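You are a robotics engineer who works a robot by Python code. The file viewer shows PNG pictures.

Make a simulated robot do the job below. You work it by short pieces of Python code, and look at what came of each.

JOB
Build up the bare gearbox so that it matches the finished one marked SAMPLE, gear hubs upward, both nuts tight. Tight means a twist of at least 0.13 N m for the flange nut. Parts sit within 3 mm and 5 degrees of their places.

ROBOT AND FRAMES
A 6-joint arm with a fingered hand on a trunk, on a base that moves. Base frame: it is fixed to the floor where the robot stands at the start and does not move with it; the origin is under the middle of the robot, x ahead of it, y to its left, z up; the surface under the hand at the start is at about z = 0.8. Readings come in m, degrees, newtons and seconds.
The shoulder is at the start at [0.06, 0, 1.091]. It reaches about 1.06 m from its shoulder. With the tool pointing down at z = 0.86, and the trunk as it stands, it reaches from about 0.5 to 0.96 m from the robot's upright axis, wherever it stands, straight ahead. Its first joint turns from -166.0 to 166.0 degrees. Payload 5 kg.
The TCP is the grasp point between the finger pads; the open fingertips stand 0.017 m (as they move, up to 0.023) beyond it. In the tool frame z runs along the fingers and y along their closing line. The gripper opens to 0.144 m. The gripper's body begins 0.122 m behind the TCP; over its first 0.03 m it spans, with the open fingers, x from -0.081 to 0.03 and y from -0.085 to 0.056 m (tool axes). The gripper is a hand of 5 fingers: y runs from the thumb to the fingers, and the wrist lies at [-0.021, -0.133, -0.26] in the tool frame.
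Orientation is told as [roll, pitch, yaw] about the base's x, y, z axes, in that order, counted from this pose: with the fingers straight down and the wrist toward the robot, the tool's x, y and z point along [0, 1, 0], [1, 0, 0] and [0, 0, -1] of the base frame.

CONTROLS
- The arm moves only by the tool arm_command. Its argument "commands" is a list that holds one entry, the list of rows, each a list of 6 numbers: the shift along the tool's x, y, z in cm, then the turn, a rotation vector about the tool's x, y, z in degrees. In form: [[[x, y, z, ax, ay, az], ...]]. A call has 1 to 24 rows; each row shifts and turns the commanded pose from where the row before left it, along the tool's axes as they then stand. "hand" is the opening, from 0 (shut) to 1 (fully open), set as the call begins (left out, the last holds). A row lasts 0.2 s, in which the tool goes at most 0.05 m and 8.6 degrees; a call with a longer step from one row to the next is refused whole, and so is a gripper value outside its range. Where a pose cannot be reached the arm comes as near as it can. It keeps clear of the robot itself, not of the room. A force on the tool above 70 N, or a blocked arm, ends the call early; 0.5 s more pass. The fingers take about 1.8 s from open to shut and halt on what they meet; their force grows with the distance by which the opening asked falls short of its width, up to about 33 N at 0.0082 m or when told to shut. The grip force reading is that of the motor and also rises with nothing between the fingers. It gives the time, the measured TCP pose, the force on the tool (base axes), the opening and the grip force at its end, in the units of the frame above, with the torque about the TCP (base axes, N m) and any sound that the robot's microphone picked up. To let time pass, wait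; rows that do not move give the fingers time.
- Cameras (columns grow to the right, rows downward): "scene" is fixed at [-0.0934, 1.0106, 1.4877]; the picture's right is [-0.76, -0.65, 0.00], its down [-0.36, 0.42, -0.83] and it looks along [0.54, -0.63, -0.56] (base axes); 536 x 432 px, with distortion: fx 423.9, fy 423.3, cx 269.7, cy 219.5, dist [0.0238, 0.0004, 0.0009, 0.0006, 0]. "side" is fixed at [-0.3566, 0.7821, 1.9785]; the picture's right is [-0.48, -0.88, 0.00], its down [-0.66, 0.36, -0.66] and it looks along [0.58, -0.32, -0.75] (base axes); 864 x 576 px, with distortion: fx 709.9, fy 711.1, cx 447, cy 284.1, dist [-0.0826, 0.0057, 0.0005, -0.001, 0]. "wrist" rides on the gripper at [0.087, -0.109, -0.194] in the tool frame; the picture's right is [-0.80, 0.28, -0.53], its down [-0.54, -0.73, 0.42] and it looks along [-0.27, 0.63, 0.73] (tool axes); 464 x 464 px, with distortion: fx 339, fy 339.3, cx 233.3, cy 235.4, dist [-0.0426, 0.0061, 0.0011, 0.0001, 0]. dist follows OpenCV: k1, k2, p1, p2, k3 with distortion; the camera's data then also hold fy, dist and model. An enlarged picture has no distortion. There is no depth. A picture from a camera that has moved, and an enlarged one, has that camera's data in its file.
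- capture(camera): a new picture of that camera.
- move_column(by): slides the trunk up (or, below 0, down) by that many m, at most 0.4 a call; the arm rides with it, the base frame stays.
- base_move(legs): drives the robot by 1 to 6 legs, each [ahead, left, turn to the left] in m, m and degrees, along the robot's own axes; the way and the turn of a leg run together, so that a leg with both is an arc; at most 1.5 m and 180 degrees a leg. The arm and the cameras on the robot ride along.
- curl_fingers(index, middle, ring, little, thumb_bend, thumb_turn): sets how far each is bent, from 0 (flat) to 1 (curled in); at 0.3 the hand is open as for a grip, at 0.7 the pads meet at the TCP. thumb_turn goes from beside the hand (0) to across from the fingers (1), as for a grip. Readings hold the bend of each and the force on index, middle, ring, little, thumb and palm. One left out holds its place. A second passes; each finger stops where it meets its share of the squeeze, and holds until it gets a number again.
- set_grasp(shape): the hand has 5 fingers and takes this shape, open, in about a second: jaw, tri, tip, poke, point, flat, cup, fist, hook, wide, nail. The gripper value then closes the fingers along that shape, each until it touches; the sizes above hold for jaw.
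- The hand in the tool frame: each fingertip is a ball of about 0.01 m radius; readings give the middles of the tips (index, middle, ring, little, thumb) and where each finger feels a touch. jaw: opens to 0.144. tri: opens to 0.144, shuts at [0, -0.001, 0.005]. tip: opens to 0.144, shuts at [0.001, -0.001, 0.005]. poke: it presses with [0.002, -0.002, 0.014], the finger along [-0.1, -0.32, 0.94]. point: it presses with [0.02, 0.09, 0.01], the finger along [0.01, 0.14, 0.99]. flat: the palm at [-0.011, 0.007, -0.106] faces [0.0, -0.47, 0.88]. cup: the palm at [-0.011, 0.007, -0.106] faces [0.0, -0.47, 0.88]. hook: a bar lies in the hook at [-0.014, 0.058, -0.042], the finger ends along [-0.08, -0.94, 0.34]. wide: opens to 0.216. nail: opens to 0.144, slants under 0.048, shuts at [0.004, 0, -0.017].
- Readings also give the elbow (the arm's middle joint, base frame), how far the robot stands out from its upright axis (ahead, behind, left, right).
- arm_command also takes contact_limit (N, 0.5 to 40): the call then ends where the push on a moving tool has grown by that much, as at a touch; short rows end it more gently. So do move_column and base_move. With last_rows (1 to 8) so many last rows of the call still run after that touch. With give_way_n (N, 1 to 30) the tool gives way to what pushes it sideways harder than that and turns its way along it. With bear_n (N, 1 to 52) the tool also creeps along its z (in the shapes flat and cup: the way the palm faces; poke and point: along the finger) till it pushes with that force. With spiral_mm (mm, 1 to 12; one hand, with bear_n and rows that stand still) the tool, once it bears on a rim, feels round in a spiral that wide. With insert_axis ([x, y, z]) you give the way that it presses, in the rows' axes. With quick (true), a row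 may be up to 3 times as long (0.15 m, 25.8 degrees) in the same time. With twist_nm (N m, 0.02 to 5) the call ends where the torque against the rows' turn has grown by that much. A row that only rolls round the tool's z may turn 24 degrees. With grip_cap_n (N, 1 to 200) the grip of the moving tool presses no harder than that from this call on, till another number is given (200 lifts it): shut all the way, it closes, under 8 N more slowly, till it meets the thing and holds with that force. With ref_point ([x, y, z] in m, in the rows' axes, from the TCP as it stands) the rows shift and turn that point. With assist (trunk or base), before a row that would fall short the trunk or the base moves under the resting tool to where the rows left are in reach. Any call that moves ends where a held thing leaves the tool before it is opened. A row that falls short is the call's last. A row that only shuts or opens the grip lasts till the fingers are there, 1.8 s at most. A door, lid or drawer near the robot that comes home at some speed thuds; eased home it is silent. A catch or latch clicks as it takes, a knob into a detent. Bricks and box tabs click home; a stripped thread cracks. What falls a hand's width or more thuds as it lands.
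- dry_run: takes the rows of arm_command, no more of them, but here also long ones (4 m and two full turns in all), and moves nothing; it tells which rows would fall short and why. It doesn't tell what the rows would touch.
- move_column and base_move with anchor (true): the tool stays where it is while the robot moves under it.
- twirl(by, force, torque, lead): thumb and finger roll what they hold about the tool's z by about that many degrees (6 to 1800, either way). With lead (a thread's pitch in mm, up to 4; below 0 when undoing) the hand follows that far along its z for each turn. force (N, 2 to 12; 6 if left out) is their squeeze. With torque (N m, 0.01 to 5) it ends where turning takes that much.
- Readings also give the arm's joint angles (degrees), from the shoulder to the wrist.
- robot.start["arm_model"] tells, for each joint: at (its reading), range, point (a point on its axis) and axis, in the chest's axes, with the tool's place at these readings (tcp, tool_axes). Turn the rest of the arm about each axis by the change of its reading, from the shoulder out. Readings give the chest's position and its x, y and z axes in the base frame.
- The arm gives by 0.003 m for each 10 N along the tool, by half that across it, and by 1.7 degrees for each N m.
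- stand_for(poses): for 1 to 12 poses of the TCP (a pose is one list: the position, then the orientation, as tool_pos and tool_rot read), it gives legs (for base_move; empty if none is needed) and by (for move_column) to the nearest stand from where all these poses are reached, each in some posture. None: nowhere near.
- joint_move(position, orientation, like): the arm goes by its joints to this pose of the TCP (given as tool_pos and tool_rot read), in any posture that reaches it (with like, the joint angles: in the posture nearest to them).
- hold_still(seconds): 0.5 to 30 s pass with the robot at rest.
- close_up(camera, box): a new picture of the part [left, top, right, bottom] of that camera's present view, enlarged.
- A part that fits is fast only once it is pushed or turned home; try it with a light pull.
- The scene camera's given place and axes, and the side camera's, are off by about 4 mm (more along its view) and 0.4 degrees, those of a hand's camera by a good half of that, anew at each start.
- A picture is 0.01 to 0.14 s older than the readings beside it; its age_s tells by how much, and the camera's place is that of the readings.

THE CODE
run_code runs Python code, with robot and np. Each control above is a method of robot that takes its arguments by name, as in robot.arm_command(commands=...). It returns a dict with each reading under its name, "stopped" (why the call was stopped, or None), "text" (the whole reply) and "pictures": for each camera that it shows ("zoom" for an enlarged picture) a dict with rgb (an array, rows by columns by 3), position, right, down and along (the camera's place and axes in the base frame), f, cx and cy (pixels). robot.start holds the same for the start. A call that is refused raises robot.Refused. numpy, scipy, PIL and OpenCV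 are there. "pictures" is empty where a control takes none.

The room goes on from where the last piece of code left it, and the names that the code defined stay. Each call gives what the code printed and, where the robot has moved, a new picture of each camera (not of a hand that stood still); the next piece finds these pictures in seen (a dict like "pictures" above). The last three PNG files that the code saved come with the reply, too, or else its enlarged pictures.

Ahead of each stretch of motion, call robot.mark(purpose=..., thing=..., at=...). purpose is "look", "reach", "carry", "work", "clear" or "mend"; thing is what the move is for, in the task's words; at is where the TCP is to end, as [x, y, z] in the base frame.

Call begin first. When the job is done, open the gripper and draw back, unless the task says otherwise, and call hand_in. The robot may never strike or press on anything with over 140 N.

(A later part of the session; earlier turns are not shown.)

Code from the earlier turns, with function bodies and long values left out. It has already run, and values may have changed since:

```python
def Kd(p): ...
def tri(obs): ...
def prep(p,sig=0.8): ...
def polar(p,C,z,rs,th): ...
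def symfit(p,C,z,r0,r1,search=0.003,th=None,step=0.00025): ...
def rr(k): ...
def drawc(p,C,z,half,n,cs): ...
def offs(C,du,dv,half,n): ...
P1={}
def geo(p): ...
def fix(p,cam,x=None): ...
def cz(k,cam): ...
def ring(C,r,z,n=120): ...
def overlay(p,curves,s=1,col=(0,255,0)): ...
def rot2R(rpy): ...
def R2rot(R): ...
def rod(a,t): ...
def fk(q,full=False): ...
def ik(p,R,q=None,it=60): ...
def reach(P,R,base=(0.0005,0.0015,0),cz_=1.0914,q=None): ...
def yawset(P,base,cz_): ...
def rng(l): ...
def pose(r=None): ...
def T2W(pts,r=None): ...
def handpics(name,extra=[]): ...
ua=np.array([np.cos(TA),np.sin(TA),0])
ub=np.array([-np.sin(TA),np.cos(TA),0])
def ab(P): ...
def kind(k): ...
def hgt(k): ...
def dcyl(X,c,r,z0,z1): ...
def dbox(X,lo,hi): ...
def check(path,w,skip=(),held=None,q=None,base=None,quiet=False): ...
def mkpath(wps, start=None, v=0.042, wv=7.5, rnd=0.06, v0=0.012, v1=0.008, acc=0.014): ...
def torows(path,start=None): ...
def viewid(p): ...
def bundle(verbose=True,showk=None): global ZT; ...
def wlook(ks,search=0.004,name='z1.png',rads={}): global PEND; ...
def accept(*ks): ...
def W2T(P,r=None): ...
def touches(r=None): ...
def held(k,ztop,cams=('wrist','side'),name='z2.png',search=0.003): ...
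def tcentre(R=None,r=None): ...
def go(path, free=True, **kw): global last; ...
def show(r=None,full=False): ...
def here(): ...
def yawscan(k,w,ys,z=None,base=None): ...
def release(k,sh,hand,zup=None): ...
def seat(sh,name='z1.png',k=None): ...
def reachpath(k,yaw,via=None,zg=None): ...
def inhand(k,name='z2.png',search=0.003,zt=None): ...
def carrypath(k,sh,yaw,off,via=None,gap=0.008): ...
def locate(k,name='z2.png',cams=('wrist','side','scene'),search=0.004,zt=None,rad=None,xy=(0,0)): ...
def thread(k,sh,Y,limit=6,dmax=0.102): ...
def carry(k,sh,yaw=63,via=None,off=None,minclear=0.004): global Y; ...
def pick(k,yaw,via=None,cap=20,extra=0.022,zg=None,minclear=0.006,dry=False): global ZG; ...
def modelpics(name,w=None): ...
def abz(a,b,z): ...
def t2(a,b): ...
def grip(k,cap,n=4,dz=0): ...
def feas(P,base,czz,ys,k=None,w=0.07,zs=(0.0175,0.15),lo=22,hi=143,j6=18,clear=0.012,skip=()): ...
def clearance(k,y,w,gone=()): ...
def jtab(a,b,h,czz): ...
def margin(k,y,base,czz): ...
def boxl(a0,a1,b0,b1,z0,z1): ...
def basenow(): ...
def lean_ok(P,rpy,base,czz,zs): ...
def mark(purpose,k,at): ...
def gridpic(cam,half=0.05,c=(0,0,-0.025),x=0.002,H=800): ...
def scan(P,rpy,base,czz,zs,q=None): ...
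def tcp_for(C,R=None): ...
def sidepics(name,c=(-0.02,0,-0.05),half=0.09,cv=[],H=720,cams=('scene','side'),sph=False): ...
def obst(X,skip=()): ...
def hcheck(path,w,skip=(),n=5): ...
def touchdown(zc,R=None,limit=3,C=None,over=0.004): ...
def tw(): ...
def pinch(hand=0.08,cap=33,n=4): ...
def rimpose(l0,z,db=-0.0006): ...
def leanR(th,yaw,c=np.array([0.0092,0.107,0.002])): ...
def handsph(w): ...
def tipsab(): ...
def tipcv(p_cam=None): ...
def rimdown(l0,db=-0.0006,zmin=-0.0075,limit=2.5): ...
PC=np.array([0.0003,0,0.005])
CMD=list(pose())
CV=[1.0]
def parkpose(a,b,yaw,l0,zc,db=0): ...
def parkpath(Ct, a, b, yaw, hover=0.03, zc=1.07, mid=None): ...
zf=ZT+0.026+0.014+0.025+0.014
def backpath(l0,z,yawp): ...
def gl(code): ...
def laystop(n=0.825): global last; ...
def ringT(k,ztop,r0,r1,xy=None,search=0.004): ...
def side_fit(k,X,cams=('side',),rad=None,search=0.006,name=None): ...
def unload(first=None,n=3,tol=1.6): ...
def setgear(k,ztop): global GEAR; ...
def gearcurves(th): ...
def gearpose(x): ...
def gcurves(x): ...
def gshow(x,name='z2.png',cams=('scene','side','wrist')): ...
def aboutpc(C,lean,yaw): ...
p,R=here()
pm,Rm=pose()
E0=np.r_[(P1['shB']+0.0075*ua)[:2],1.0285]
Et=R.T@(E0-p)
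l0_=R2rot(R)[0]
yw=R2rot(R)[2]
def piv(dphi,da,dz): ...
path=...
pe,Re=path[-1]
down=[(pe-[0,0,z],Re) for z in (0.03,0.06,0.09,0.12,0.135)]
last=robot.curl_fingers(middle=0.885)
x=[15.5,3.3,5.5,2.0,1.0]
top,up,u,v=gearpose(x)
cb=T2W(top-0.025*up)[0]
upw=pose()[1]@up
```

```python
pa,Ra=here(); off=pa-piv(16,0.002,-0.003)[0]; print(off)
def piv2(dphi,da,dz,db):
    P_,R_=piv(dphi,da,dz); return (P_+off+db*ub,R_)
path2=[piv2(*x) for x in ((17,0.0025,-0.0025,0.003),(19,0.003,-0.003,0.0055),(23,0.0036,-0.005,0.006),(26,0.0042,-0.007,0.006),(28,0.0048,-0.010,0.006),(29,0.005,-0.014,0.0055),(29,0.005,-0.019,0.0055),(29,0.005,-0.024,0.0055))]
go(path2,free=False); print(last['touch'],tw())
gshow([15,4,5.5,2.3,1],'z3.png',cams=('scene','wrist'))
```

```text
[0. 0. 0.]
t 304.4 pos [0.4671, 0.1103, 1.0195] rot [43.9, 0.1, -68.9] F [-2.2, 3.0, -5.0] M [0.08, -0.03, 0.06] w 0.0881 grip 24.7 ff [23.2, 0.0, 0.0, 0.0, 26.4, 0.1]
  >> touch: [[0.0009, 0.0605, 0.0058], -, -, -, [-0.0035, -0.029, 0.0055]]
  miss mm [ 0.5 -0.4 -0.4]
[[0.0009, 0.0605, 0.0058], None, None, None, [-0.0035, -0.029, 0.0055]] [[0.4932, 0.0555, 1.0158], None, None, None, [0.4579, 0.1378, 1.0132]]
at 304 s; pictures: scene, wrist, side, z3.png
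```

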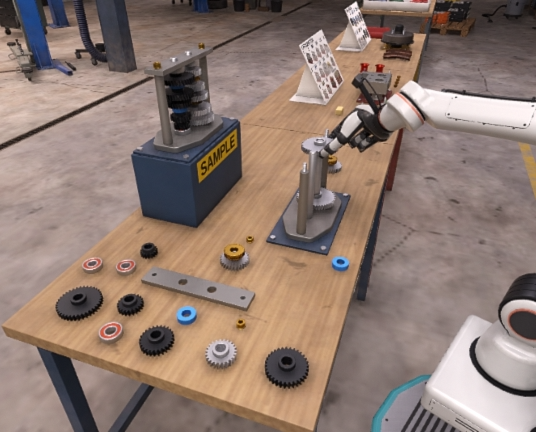

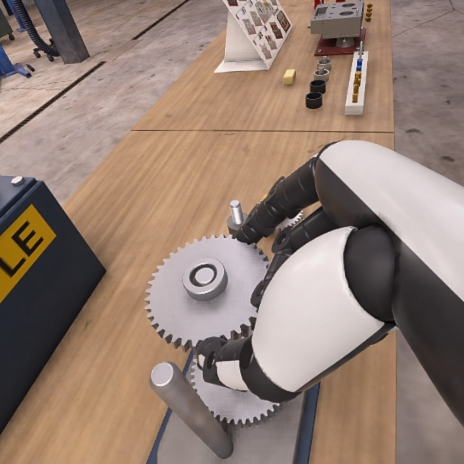

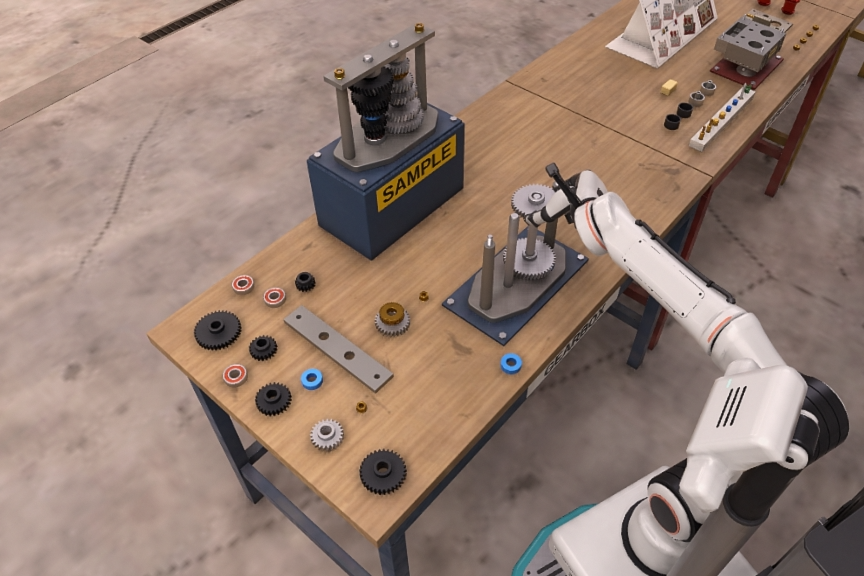

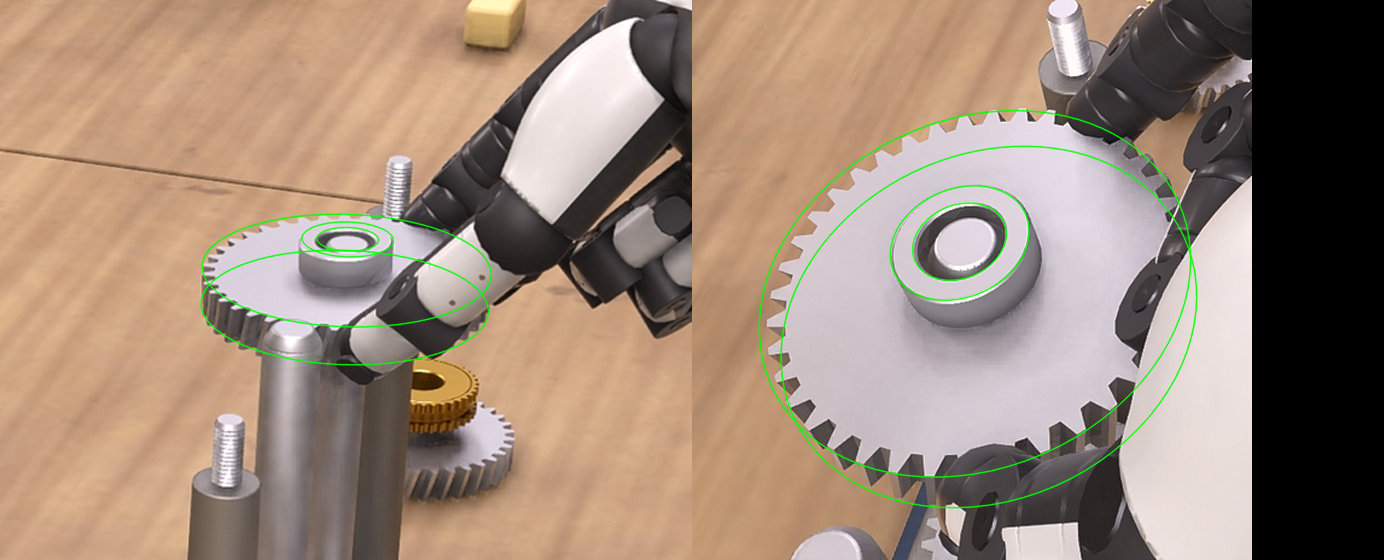

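```python
p,R=here(); p1=p+0.002*ub-0.0005*ua
dz=np.cumsum([0.004,0.009,0.014,0.017,0.018,0.018,0.017,0.014,0.011,0.008,0.005,0.003])
path=[(p1-[0,0,z],R) for z in dz]; print(dz[-1])
check(path,0.088,skip=('on_S2',)); t=robot.dry_run(commands=[torows(path,here())])['text']; print(t[:40]); assert t.startswith('every')
mark('carry','S2',path[-1][0]); go(path,free=False); print(tw()); tipsab()
```

```text
0.138
rows 12 ik err 0.0000 max dq [0. 1. 0. 2. 3. 2. 4.] q end [ -0. -13.   0. 128. -68.  29. 125.] 
  nearest [('shA', (-0.0014, 0, 10)), ('on_S1', (0.0144, 11, 0)), ('postR', (0.0191, 2, 1)), ('shB', (0.0199, 11, 0))]
every row is in reach
fingertips at the 
t 307.0 pos [0.4619, 0.1113, 0.8825] rot [44.3, 0.1, -69.3] F [-6.2, -3.8, -4.5] M [0.07, 0.02, -0.15] w 0.0833 grip 21.6 ff [21.2, 0.0, 0.1, 0.0, 21.5, 0.0]
  >> touch: [[0.0018, 0.0592, 0.0072], -, -, -, [-0.0044, -0.0248, 0.0052]]
  miss mm [-3.5 -1.1  0.6]
[[0.4887, 0.0582, 0.8785], None, None, None, [0.4536, 0.1347, 0.8757]]
   index l,b,z-face mm 21.7 -47.2 0.2
   middle l,b,z-face mm 70.0 36.1 30.1
   thumb l,b,z-face mm 29.4 50.0 -3.1
at 307 s; pictures: scene, wrist, side
```

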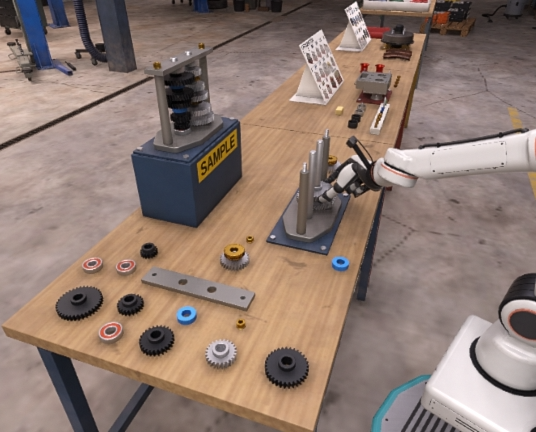

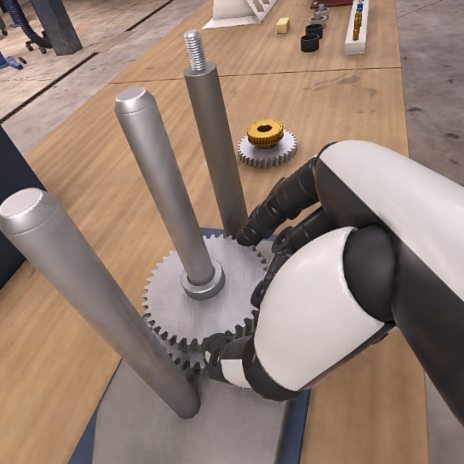

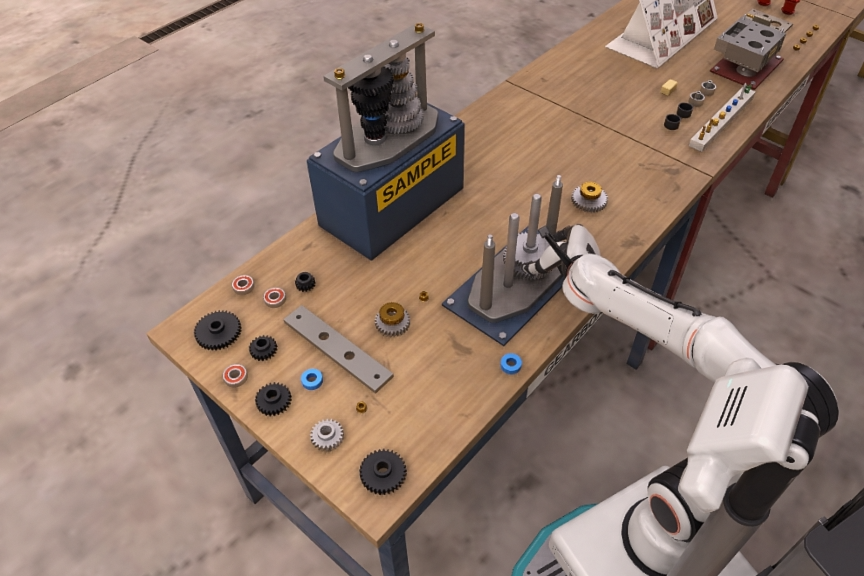

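```python
CMD[0],CMD[1]=pose(); CV[0]=1.0
def rp(l0,z,db,lean): return (tcp_for(np.r_[(P1['shB']-l0*ua+db*ub)[:2],zf+z],rot2R([lean,0,-69.4])),rot2R([lean,0,-69.4]))
p,R=here(); c=p+R@PC; print((ab(c)-ab(P1['shB'])).round(4),c[2]-zf)
path=[rp(*x) for x in ((0.026,-0.002,0.009,43),(0.028,-0.002,0.003,40),(0.028,-0.004,0.001,36),(0.026,-0.007,0.001,32),(0.024,-0.009,0.001,30),(0.022,-0.0095,0.001,30))]
hcheck(path,0.093,skip=('on_S2',)); t=robot.dry_run(commands=[torows(path,here())])['text']; assert t.startswith('every')
mark('reach','S2',rp(0.011,-0.0105,0.001,30)[0]); go(path,hand=0.63); tipsab(); print(tw())
```

```text
[-0.0216  0.017 ] 3.125322577668399e-05
[('on_S1', (0.0051, 5, 0)), ('postR', (0.0072, 5, 0)), ('shA', (0.0077, 0, 10)), ('shB', (0.0328, 0, 0)), ('gbase', (0.033, 5, 0))]
t 308.6 pos [0.4709, 0.0988, 0.874] rot [29.9, 0.2, -69.1] F [-5.0, 2.2, 0.8] M [0.06, 0.02, 0.15] w 0.0899 grip 0.0 ff [0.0, 0.0, 0.0, 0.1, 5.2, 0.1]
  tips [[0.0002, 0.0602, 0.0051], [-0.0129, -0.0143, -0.0582], [-0.0025, -0.0493, 0.0043]]
  >> touch: [-, -, -, -, [-0.0002, -0.041, 0.006]]
  miss mm [2.9 2.3 0.2]
   index l,b,z-face mm 18.2 -58.1 -9.6
   middle l,b,z-face mm 61.5 16.1 39.0
   thumb l,b,z-face mm 21.5 51.4 -9.9
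[None, None, None, None, [0.4589, 0.1381, 0.8688]]
at 309 s; pictures: scene, wrist, side
```

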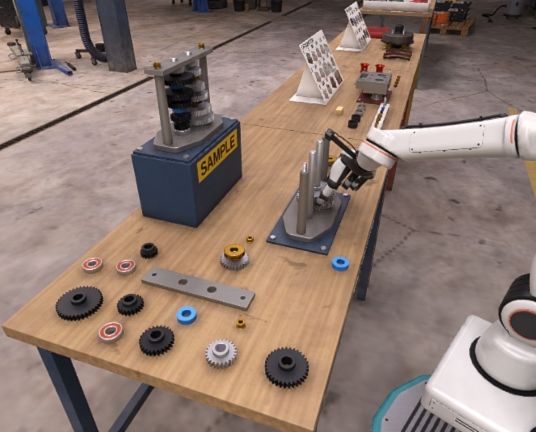

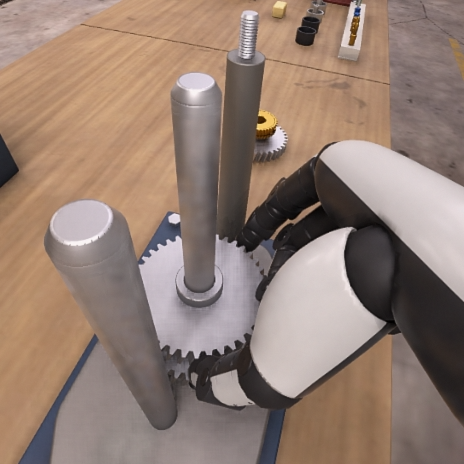

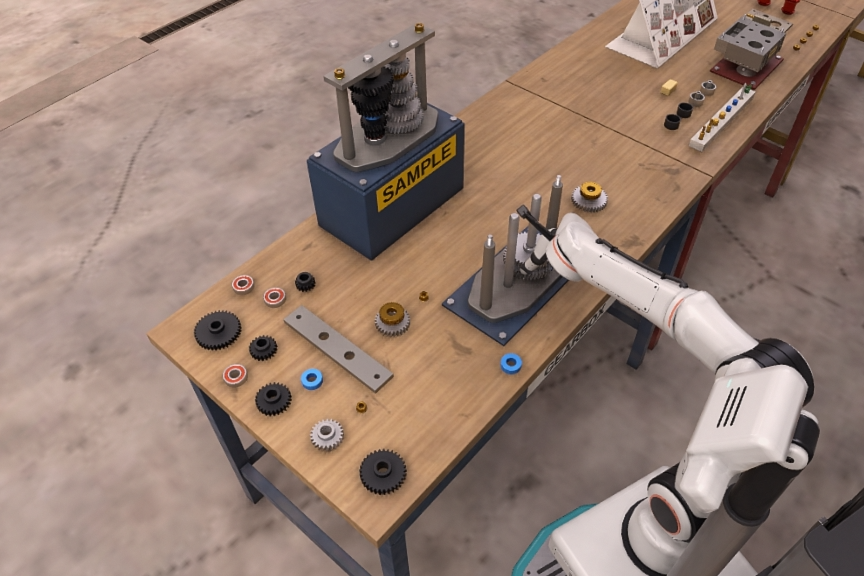

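```python
for i in range(2):
    last=robot.hold_still(seconds=0.5); show(full=True)
    if last['finger forces'][4]<0.5: break
tipsab()
```

```text
t 309.1 pos [0.471, 0.0994, 0.8749] rot [29.9, 0.2, -69.0] F [-4.5, 3.8, 0.6] M [0.0, 0.04, 0.11] w 0.0836 grip 0.0 ff [0.4, 0.0, 0.0, 0.0, 6.9, 0.0]
  tips [[-0.0004, 0.0559, 0.0054], [-0.0129, -0.0143, -0.0582], [-0.0028, -0.048, 0.0034]]
  >> mean force: [-4.38, 3.68, 0.47]
  >> touch: [[0.0033, 0.0484, 0.0072], -, -, -, [0.0001, -0.0399, 0.0045]]
t 309.8 pos [0.4709, 0.0999, 0.8753] rot [30.0, 0.1, -69.1] F [-5.6, 5.9, 1.1] M [0.08, 0.04, 0.05] w 0.0821 grip 0.1 ff [0.8, 0.0, 0.0, 0.1, 8.4, 0.0]
  tips [[-0.0004, 0.0559, 0.0054], [-0.0129, -0.0143, -0.0582], [-0.0044, -0.0467, 0.0041]]
  >> mean force: [-5.23, 5.65, 0.93]
  >> touch: [[0.003, 0.0474, 0.0075], -, -, -, [-0.0009, -0.0391, 0.0049]]
   index l,b,z-face mm 18.2 -52.7 -8.8
   middle l,b,z-face mm 61.2 17.2 40.2
   thumb l,b,z-face mm 22.9 49.8 -9.5
at 310 s; pictures: scene, wrist, side
```

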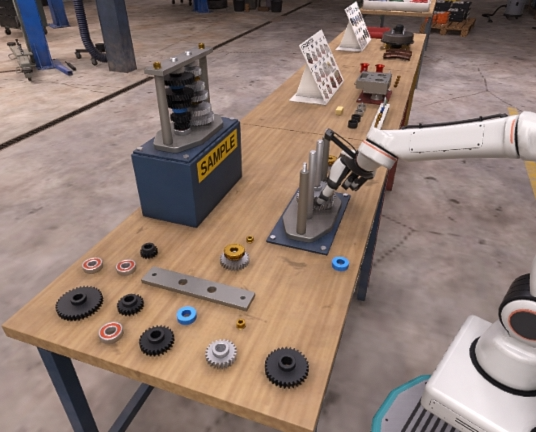

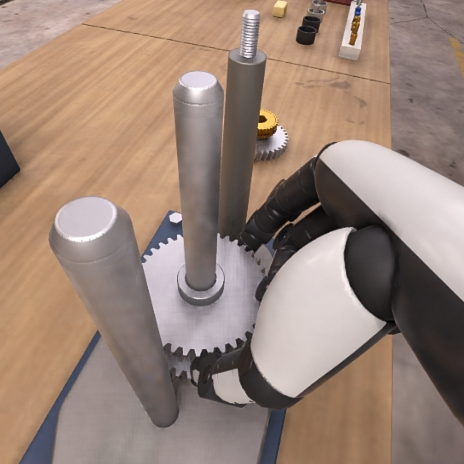

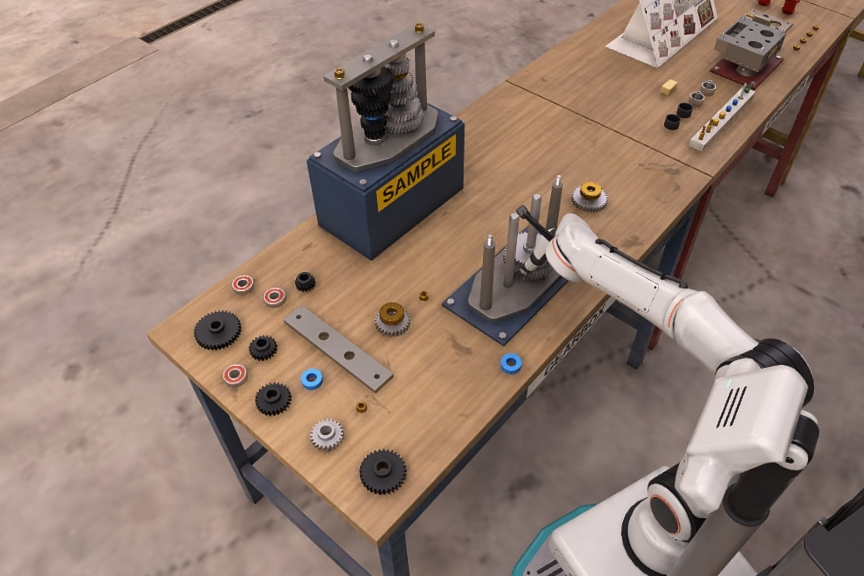

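```python
CMD[0],CMD[1]=pose(); CV[0]=1.0
go([rp(0.024,-0.009,0.002,30),rp(0.028,-0.009,0.002,30),rp(0.029,-0.009,0.002,30)],hand=0.74); tipsab()
go([rp(0.028,-0.0095,0.001,30),rp(0.026,-0.0095,0.001,30),rp(0.024,-0.0095,0.001,30)],hand=0.635); tipsab(); print(tw(),last['bend'])
```

```text
t 311.1 pos [0.4613, 0.0922, 0.8728] rot [30.0, 0.0, -69.4] F [0.2, 0.1, 0.2] M [0.01, -0.05, 0.01] w 0.1037 grip 0.1 ff [0.0, 0.0, 0.1, 0.0, 0.0, 0.1]
  tips [[-0.0001, 0.0631, 0.0052], [-0.0113, -0.0053, -0.0672], [0.0006, -0.0639, 0.0052]]
  miss mm [ 0.2 -2.8 -1.5]
   index l,b,z-face mm 30.0 -63.8 -10.9
   middle l,b,z-face mm 75.9 4.6 46.2
   thumb l,b,z-face mm 29.4 63.2 -10.5
t 312.2 pos [0.4658, 0.0956, 0.8724] rot [29.9, 0.2, -69.4] F [0.2, 0.0, 0.6] M [0.02, 0.02, -0.01] w 0.0917 grip 0.0 ff [0.1, 0.0, 0.0, 0.0, 0.1, 0.0]
  tips [[0.0001, 0.0544, 0.0054], [-0.0126, -0.0047, -0.0662], [0.0, -0.0566, 0.0041]]
  miss mm [-0.3 -0.2 -1.4]
   index l,b,z-face mm 24.4 -53.5 -11.5
   middle l,b,z-face mm 71.1 5.4 44.4
   thumb l,b,z-face mm 25.1 57.5 -10.1
[] [0.44, 0.93, 0.95, 0.96, 0.45, 0.99]
at 312 s; pictures: scene, wrist, side
```

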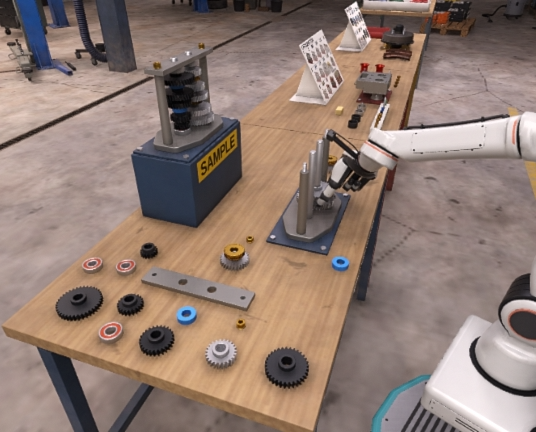

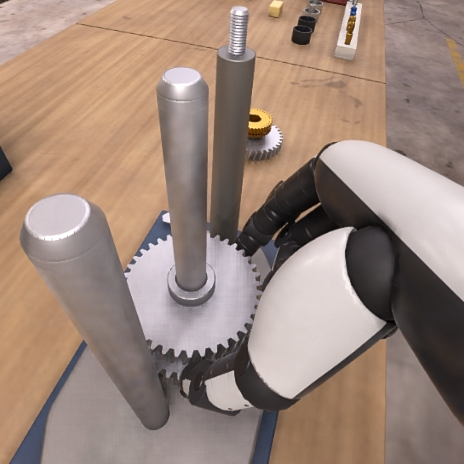

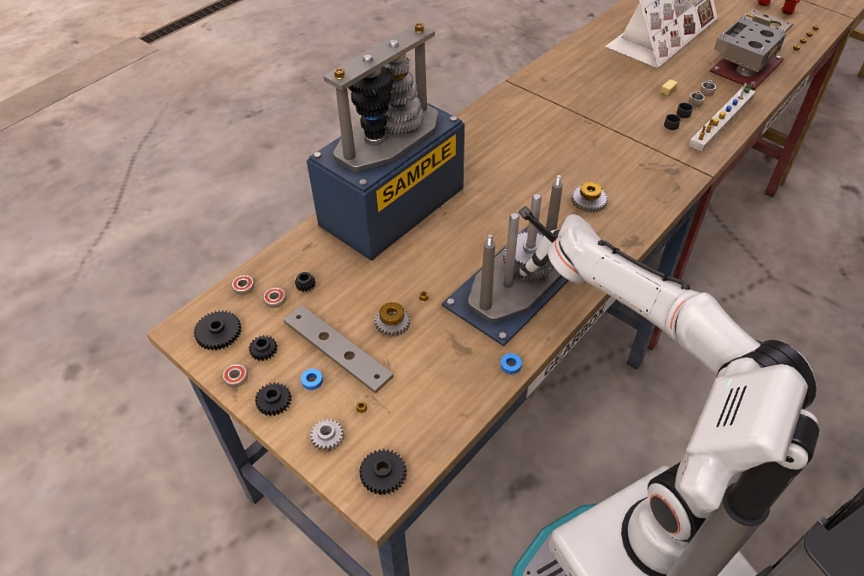

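```python
def tipl():
    c=[T2W(last['fingertips'][i])[0] for i in (0,4)]
    return np.mean([-(x-P1['shB'])@ua for x in c]),np.mean([(x-P1['shB'])@ub for x in c]),np.mean([x[2]-zf for x in c])
p,R=here()
go([(p+da*ua-0.001*ub,R) for da in (0.003,0.007,0.0105,0.0125,0.014)],contact_limit=3); tipsab(); print(tw())
l_,b_,z_=tipl()
if l_<0.0135 and -0.013<z_<-0.008:
    pinch(0.505,33,3); tipsab()
sidepics('z2.png',c=(0,0,-0.01),half=0.07,cams=('scene','wrist'),H=560)
```

```text
t 314.0 pos [0.4788, 0.0996, 0.8726] rot [29.9, 0.0, -69.4] F [-1.1, 0.3, 1.0] M [0.03, 0.02, 0.04] w 0.0928 grip 0.1 ff [1.1, 0.0, 0.0, 0.0, 1.3, 0.0]
  >> touch: [[0.0048, 0.0615, 0.0074], -, -, -, [0.002, -0.0535, 0.0059]]
  >> stopped in row 5: the force on the tool changed by as much as was asked; the commanded pose now lies on the row's line, as far along as the tool got
  miss mm [-0.7 -0.1 -0.6]
   index l,b,z-face mm 10.6 -55.4 -11.4
   middle l,b,z-face mm 57.5 4.8 44.6
   thumb l,b,z-face mm 11.0 56.8 -9.8
[[0.5078, 0.0448, 0.8686], None, None, None, [0.4644, 0.1513, 0.8685]]
t 315.5 pos [0.4789, 0.0995, 0.8728] rot [29.8, 0.1, -69.4] F [-4.6, 1.0, -0.3] M [0.01, 0.05, 0.0] w 0.0812 grip 33.5 ff [29.6, 0.1, 0.0, 0.1, 32.1, 0.1]
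  tips [[0.0004, 0.0509, 0.0059], [-0.0117, -0.0047, -0.0816], [-0.0013, -0.0551, 0.0042]]
  >> mean force: [-2.71, 0.94, 0.18]
  >> touch: [[0.0024, 0.0463, 0.0069], -, -, -, [0.0003, -0.0467, 0.0059]]
  miss mm [ 0.1 -0.1  0.2]
  touch world [[0.5003, 0.0581, 0.8679], None, None, None, [0.4655, 0.1443, 0.8679]]
   index l,b,z-face mm 10.2 -50.9 -11.3
   middle l,b,z-face mm 64.2 4.5 58.7
   thumb l,b,z-face mm 12.6 55.1 -10.5
at 315 s; pictures: scene, wrist, side, z2.png
```

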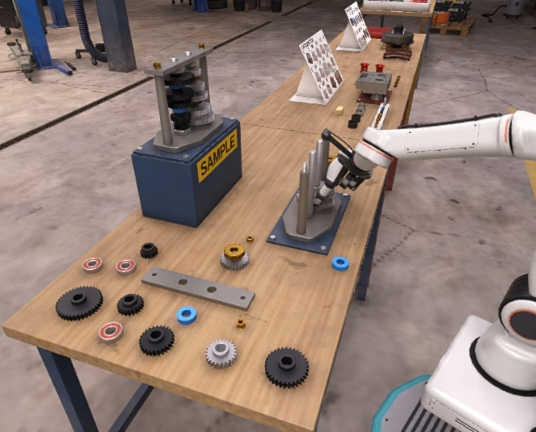

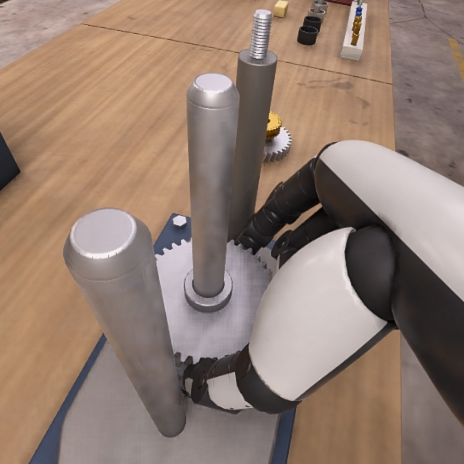

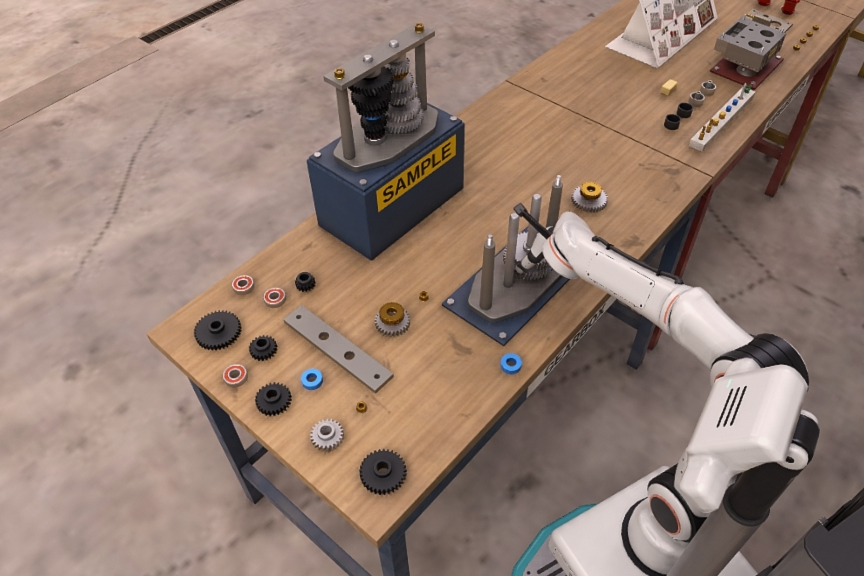

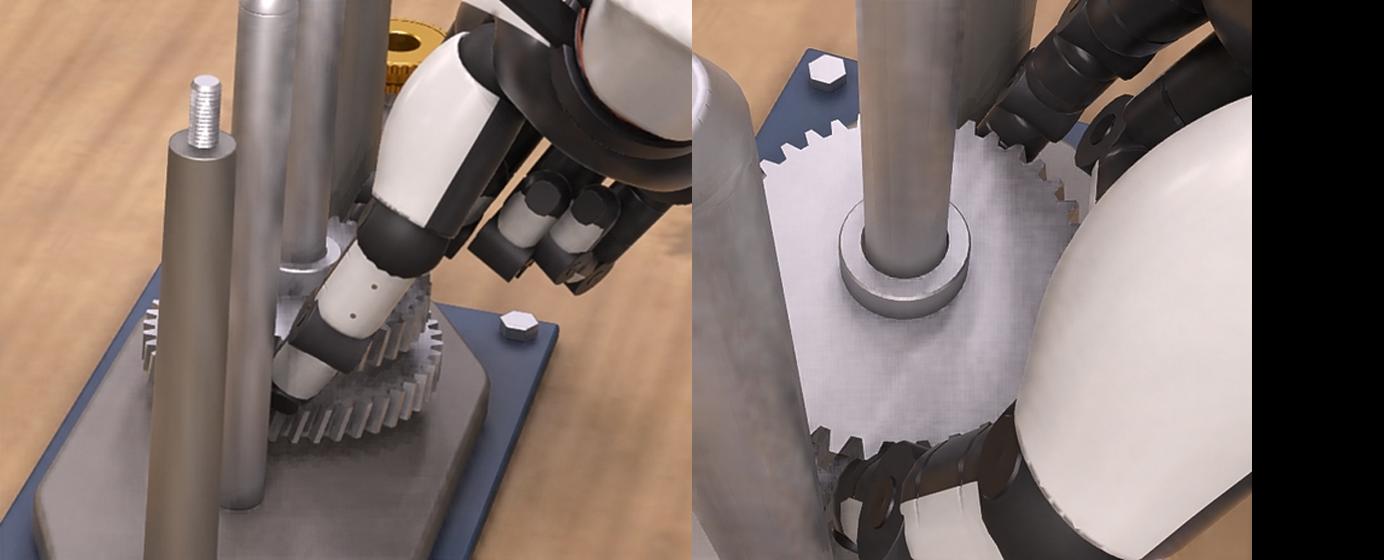

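```python
laystop(0.861)
setgear('S2',zf+0.011); print(GEAR)
def pcpose(C,lean,yaw): Rn=rot2R([lean,0,yaw]); return (np.array(C,float)-Rn@GEAR['pc'],Rn)
C0=here()[0]+here()[1]@GEAR['pc']; base,czz=basenow()
for yawp in (-70,-80,-90,-100):
  for (a,b) in ((0.375,-0.40),(0.38,-0.265)):
    pth=[pcpose([C0[0],C0[1],1.08],54,-69.4),pcpose(abz(0.42,(b-0.08)/2,1.06),54,(yawp-69.4)/2),pcpose(abz(a,b,0.98),54,yawp),pcpose(abz(a,b,0.87),54,yawp),pcpose(abz(a,b,0.835),42,yawp),pcpose(abz(a,b,0.815),30,yawp)]
    q=np.array(last['joint angles'],float); out=[]
    for p_,R_ in pth:
        q,e,s=reach(p_,R_,base,czz,q); out.append(('' if e<1e-3 else 'X')+str(q[[0,1,3,4,5,6]].round(0).astype(int).tolist()))
    print(yawp,a,b,' '.join(out), check(pth,0.11,skip=('on_S2','table'),quiet=True)[1][:2]); print('    ',robot.dry_run(commands=[torows(pth,here())])['text'].split('\n')[0][:200])
```

```text
[0.46, 0.94, 1.0, 1.0, 0.49, 1.0] [29.5, 0.1, 0.1, 0.1, 32.2, 0.0] [-4.4, 1.7, 0.0]
[0.46, 0.91, 1.0, 1.0, 0.49, 1.0] [29.4, 0.0, 0.0, 0.0, 32.2, 0.0] [-3.9, 1.5, -0.4]
[0.46, 0.87, 1.0, 1.0, 0.49, 1.0] [29.5, 0.0, 0.1, 0.0, 32.2, 0.1] [-2.9, 1.8, -0.4]
[0.46, 0.86, 1.0, 1.0, 0.49, 1.0] [29.4, 0.1, 0.0, 0.0, 32.2, 0.0] [-3.2, 0.0, -0.1]
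t 319.1 pos [0.4789, 0.0995, 0.8728] rot [29.8, 0.1, -69.4] F [-3.2, 0.0, -0.1] M [0.02, 0.0, 0.01] w 0.0919 grip 30.9 ff [29.4, 0.1, 0.0, 0.0, 32.2, 0.0]
  tips [[0.0004, 0.0509, 0.0059], [-0.0131, -0.0198, -0.0423], [-0.0013, -0.0551, 0.0042]]
  >> mean force: [-3.78, 1.66, 0.04]
  >> touch: [[0.0024, 0.047, 0.0066], -, -, -, [0.0015, -0.0469, 0.0053]]
   index l,b,z-face mm 10.2 -50.9 -11.3
   middle l,b,z-face mm 45.9 19.7 23.9
   thumb l,b,z-face mm 12.6 55.1 -10.5
[[0.5005, 0.0574, 0.8682], None, None, None, [0.4661, 0.1448, 0.869]]
{'k': 'S2', 'pc': array([1.95e-03, 5.00e-05, 5.95e-03]), 'ax': array([0.00958331, 0.99985826, 0.01384255]), 'top': array([ 2.03250496e-02, -7.27236107e-05, -8.29566541e-03]), 'up': array([ 0.4969732 , -0.00174533, -0.86776413])}
-70 0.375 -0.4 [3, -19, 110, -42, 38, 94] [31, -11, 106, 11, 28, 39] [47, 8, 97, 48, 29, -5] [47, 13, 106, 82, 24, -39] [43, 15, 103, 46, 18, -7] [39, 17, 97, 0, 23, 31] [('postR', (0.0391, 0, 0)), ('shA', (0.041, 0, 10))]
     every row is in reach
-70 0.38 -0.265 [3, -19, 110, -42, 38, 94] [24, -19, 113, -5, 28, 57] [38, -11, 117, 42, 21, 8] [38, -4, 127, 102, 16, -51] [34, -2, 123, 36, 8, 13] [29, 1, 118, -24, 19, 62] [('gbase', (0.0226, 5, 10)), ('boltNR', (0.0316, 5, 10))]
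     every row is in reach
-80 0.375 -0.4 [3, -19, 110, -42, 38, 94] [28, -12, 107, -7, 27, 60] [42, 5, 101, 27, 17, 27] [42, 10, 110, 103, 9, -46] [39, 13, 106, -1, 9, 52] [35, 16, 99, -29, 24, 67] [('postR', (0.0391, 0, 0)), ('shA', (0.041, 0, 10))]
     every row is in reach
-80 0.38 -0.265 [3, -19, 110, -42, 38, 94] [20, -20, 114, -24, 29, 78] [31, -13, 119, -12, 14, 72] [31, -7, 130, 21, -6, 49] [28, -4, 125, 127, -12, -59] [25, 1, 118, 144, -27, -73] [('gbase', (0.0118, 5, 10)), ('boltNR', (0.0214, 5, 10))]
     would fall short: row 4 (row 4: the arm can't take that pose from this posture; short by 0.033 m and 0.0 degrees; another posture of the arm reaches the last pose; with assist the robot looks for a pl
-90 0.375 -0.4 [3, -19, 110, -42, 38, 94] [24, -13, 108, -26, 28, 80] [36, 3, 103, -30, 16, 91] X[37, 8, 112, -114, 7, 172] [34, 12, 107, -58, 17, 113] [32, 16, 98, -49, 32, 91] [('postR', (0.0391, 0, 0)), ('shA', (0.041, 0, 10))]
     every row is in reach
-90 0.38 -0.265 [3, -19, 110, -42, 38, 94] [16, -20, 114, -41, 34, 95] [24, -13, 120, -59, 25, 120] [24, -7, 130, -106, 20, 172] [22, -3, 124, -76, 26, 134] [20, 2, 116, -62, 39, 108] [('gbase', (0.0027, 5, 10)), ('boltNR', (0.0134, 5, 10))]
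     every row is in reach
-100 0.375 -0.4 [3, -19, 110, -42, 38, 94] [21, -13, 108, -42, 33, 97] [31, 3, 103, -63, 28, 124] [31, 9, 112, -98, 23, 164] [29, 13, 106, -72, 30, 129] [28, 18, 96, -60, 43, 103] [('postR', (0.0391, 0, 0)), ('shA', (0.041, 0, 10))]
     every row is in reach
-100 0.38 -0.265 [3, -19, 110, -42, 38, 94] [12, -20, 113, -54, 40, 107] [17, -11, 118, -75, 41, 134] [17, -5, 128, -98, 36, 165] [16, -1, 122, -80, 41, 139] [16, 5, 113, -68, 51, 116] [('gbase', (0.0011, 5, 10)), ('boltNR', (0.0099, 5, 10))]
     every row is in reach
at 319 s; pictures: scene, wrist, side
```

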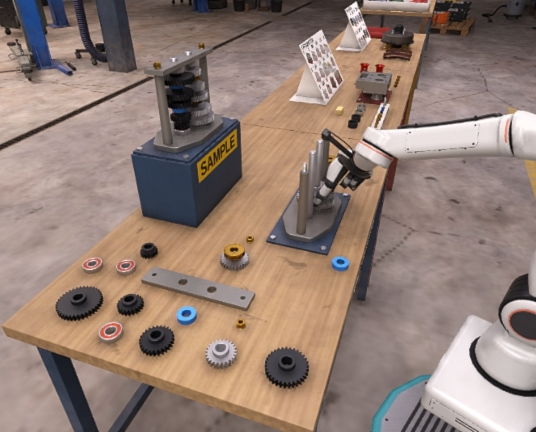

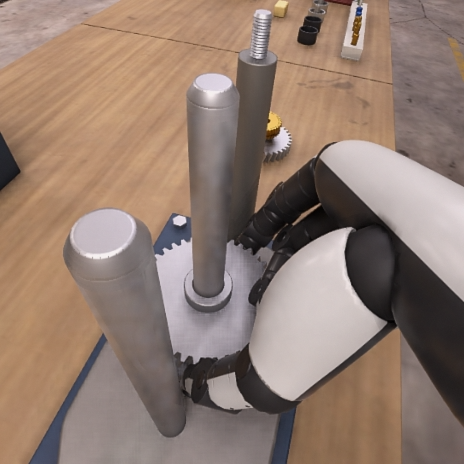

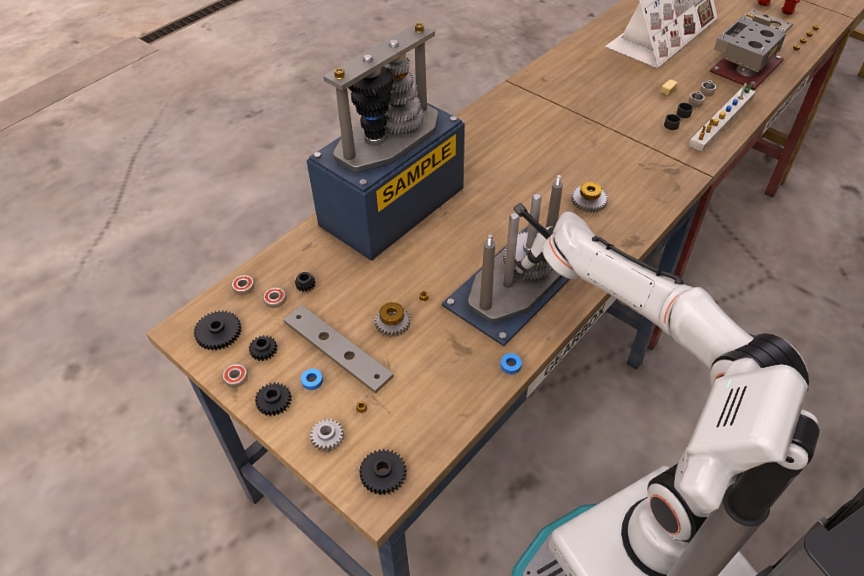

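```python
p,R=here(); p1=p+0.002*ub-0.0005*ua
dz=np.cumsum([0.003,0.005,0.008,0.011,0.013,0.013,0.013,0.013,0.013,0.013,0.013,0.011,0.008,0.004]); print(dz[-1])
path=[(p1+[0,0,z],R) for z in dz]
mark('carry','S2',path[-1][0]); go(path,free=False); show(full=True); tipsab(); print(tw())
gshow([0,0,0,0,0],'z3.png',cams=('scene','wrist'))
```

```text
0.14100000000000001
t 322.4 pos [0.4759, 0.0994, 1.0096] rot [29.3, -0.1, -69.7] F [-5.9, -4.3, -10.1] M [0.05, 0.05, -0.01] w 0.088 grip 28.2 ff [28.8, 0.0, 0.1, 0.0, 26.9, 0.1]
  >> touch: [[0.0006, 0.0464, 0.0074], -, -, -, [-0.0033, -0.0442, 0.0049]]
  miss mm [-1.7 -1.9 -4. ]
t 322.4 pos [0.4759, 0.0994, 1.0096] rot [29.3, -0.1, -69.7] F [-5.9, -4.3, -10.1] M [0.05, 0.05, -0.01] w 0.088 grip 28.2 ff [28.8, 0.0, 0.1, 0.0, 26.9, 0.1]
  tips [[-0.0015, 0.0524, 0.006], [-0.0131, -0.0198, -0.0423], [-0.0068, -0.0509, 0.0031]]
  >> touch: [[0.0006, 0.0464, 0.0074], -, -, -, [-0.0033, -0.0442, 0.0049]]
   index l,b,z-face mm 15.0 -51.5 124.6
   middle l,b,z-face mm 48.4 20.9 160.9
   thumb l,b,z-face mm 20.5 51.8 124.4
[[0.4959, 0.0573, 1.0035], None, None, None, [0.4601, 0.1407, 1.0036]]
at 322 s; pictures: scene, wrist, side, z3.png
```

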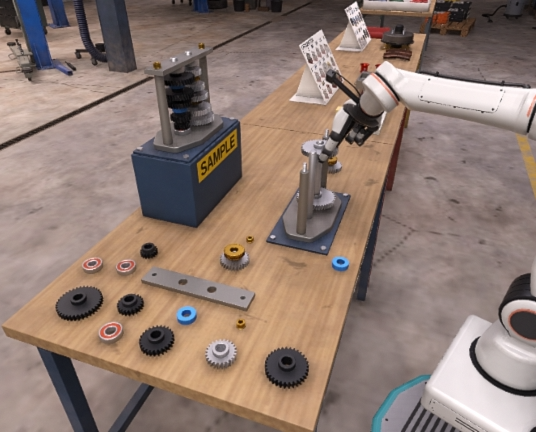

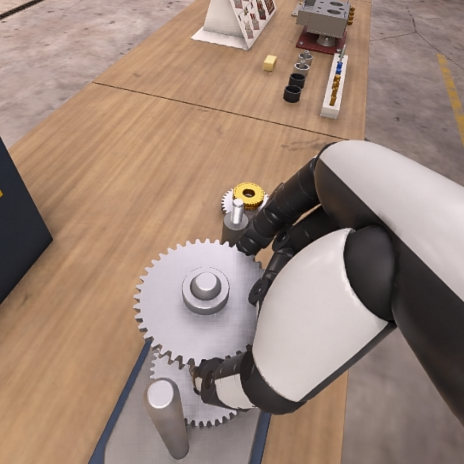

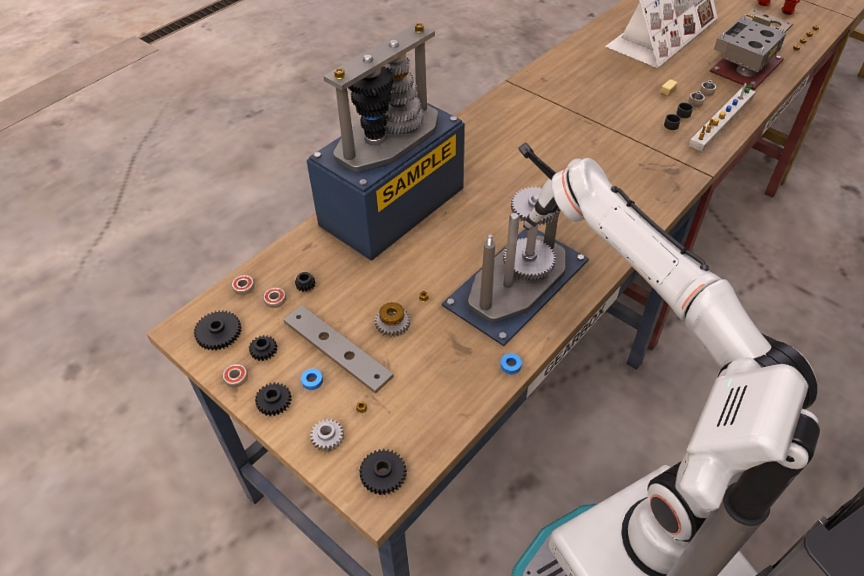

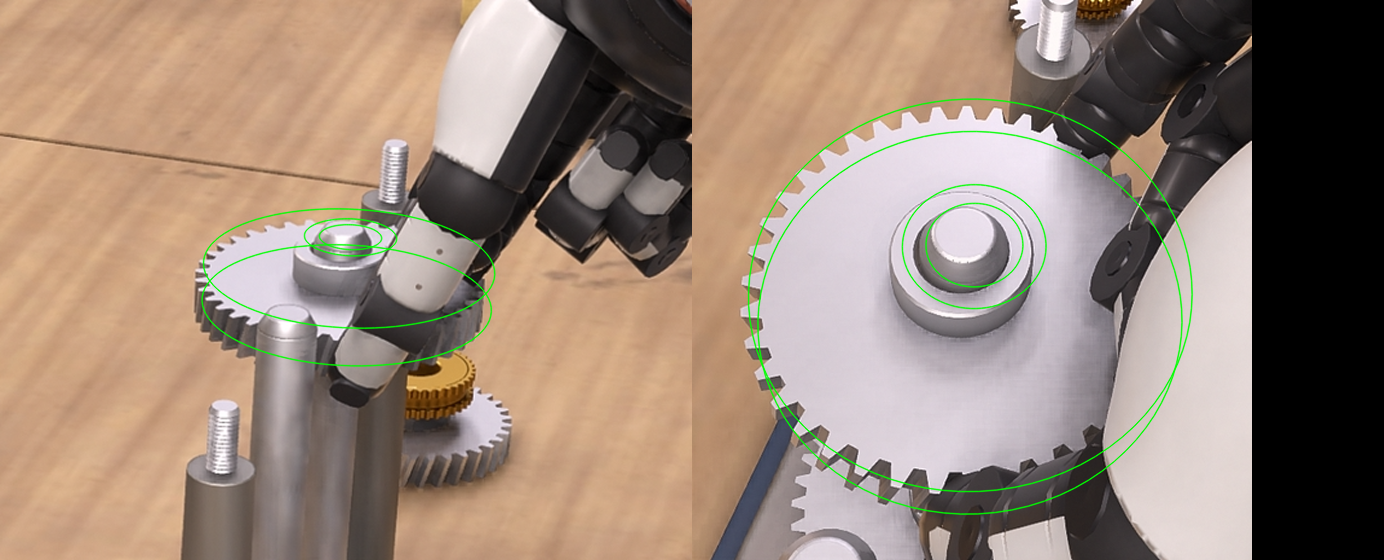

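```python
p,R=here(); d=-0.0045*ua-0.0012*ub
go([(p+d*0.5,R),(p+d,R),(p+d,R)],free=False); show(full=True); tipsab(); print(tw())
last=robot.curl_fingers(middle=0.854); show(full=True); tipsab()
gshow([1,3,0,3,0],'z3.png',cams=('scene','wrist'))
```

```text
t 323.2 pos [0.4754, 0.0983, 1.0107] rot [29.6, -0.1, -69.5] F [-3.0, -1.3, -9.4] M [0.02, 0.08, 0.05] w 0.0878 grip 26.6 ff [26.6, 0.0, 0.0, 0.0, 26.5, 0.0]
  >> touch: [[0.0012, 0.045, 0.0076], -, -, -, [-0.0015, -0.0439, 0.0043]]
  miss mm [3.3 1.6 1.1]
t 323.2 pos [0.4754, 0.0983, 1.0107] rot [29.6, -0.1, -69.5] F [-3.0, -1.3, -9.4] M [0.02, 0.08, 0.05] w 0.0878 grip 26.6 ff [26.6, 0.0, 0.0, 0.0, 26.5, 0.0]
  tips [[0.0002, 0.0509, 0.0064], [-0.0131, -0.0198, -0.0423], [-0.0055, -0.0516, 0.0037]]
  >> touch: [[0.0012, 0.045, 0.0076], -, -, -, [-0.0015, -0.0439, 0.0043]]
   index l,b,z-face mm 14.0 -50.8 126.2
   middle l,b,z-face mm 49.5 20.0 161.9
   thumb l,b,z-face mm 20.1 51.7 125.6
[[0.4957, 0.0578, 1.0048], None, None, None, [0.4608, 0.1397, 1.0061]]
t 324.1 pos [0.4754, 0.0983, 1.0107] rot [29.6, -0.1, -69.5] F [-3.2, 0.1, -8.8] M [0.06, 0.1, 0.04] w 0.0878 grip 27.0 ff [26.6, 0.0, 0.0, 0.0, 26.7, 0.0]
  tips [[0.0002, 0.0509, 0.0064], [-0.0127, -0.0185, -0.0387], [-0.0055, -0.0516, 0.0037]]
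  >> mean force: [-3.01, -0.62, -9.49]
  >> touch: [[0.0013, 0.0446, 0.0069], -, -, -, [-0.0019, -0.0437, 0.005]]
   index l,b,z-face mm 14.0 -50.8 126.2
   middle l,b,z-face mm 47.3 18.7 158.9
   thumb l,b,z-face mm 20.1 51.7 125.6
at 324 s; pictures: scene, wrist, side, z3.png
```

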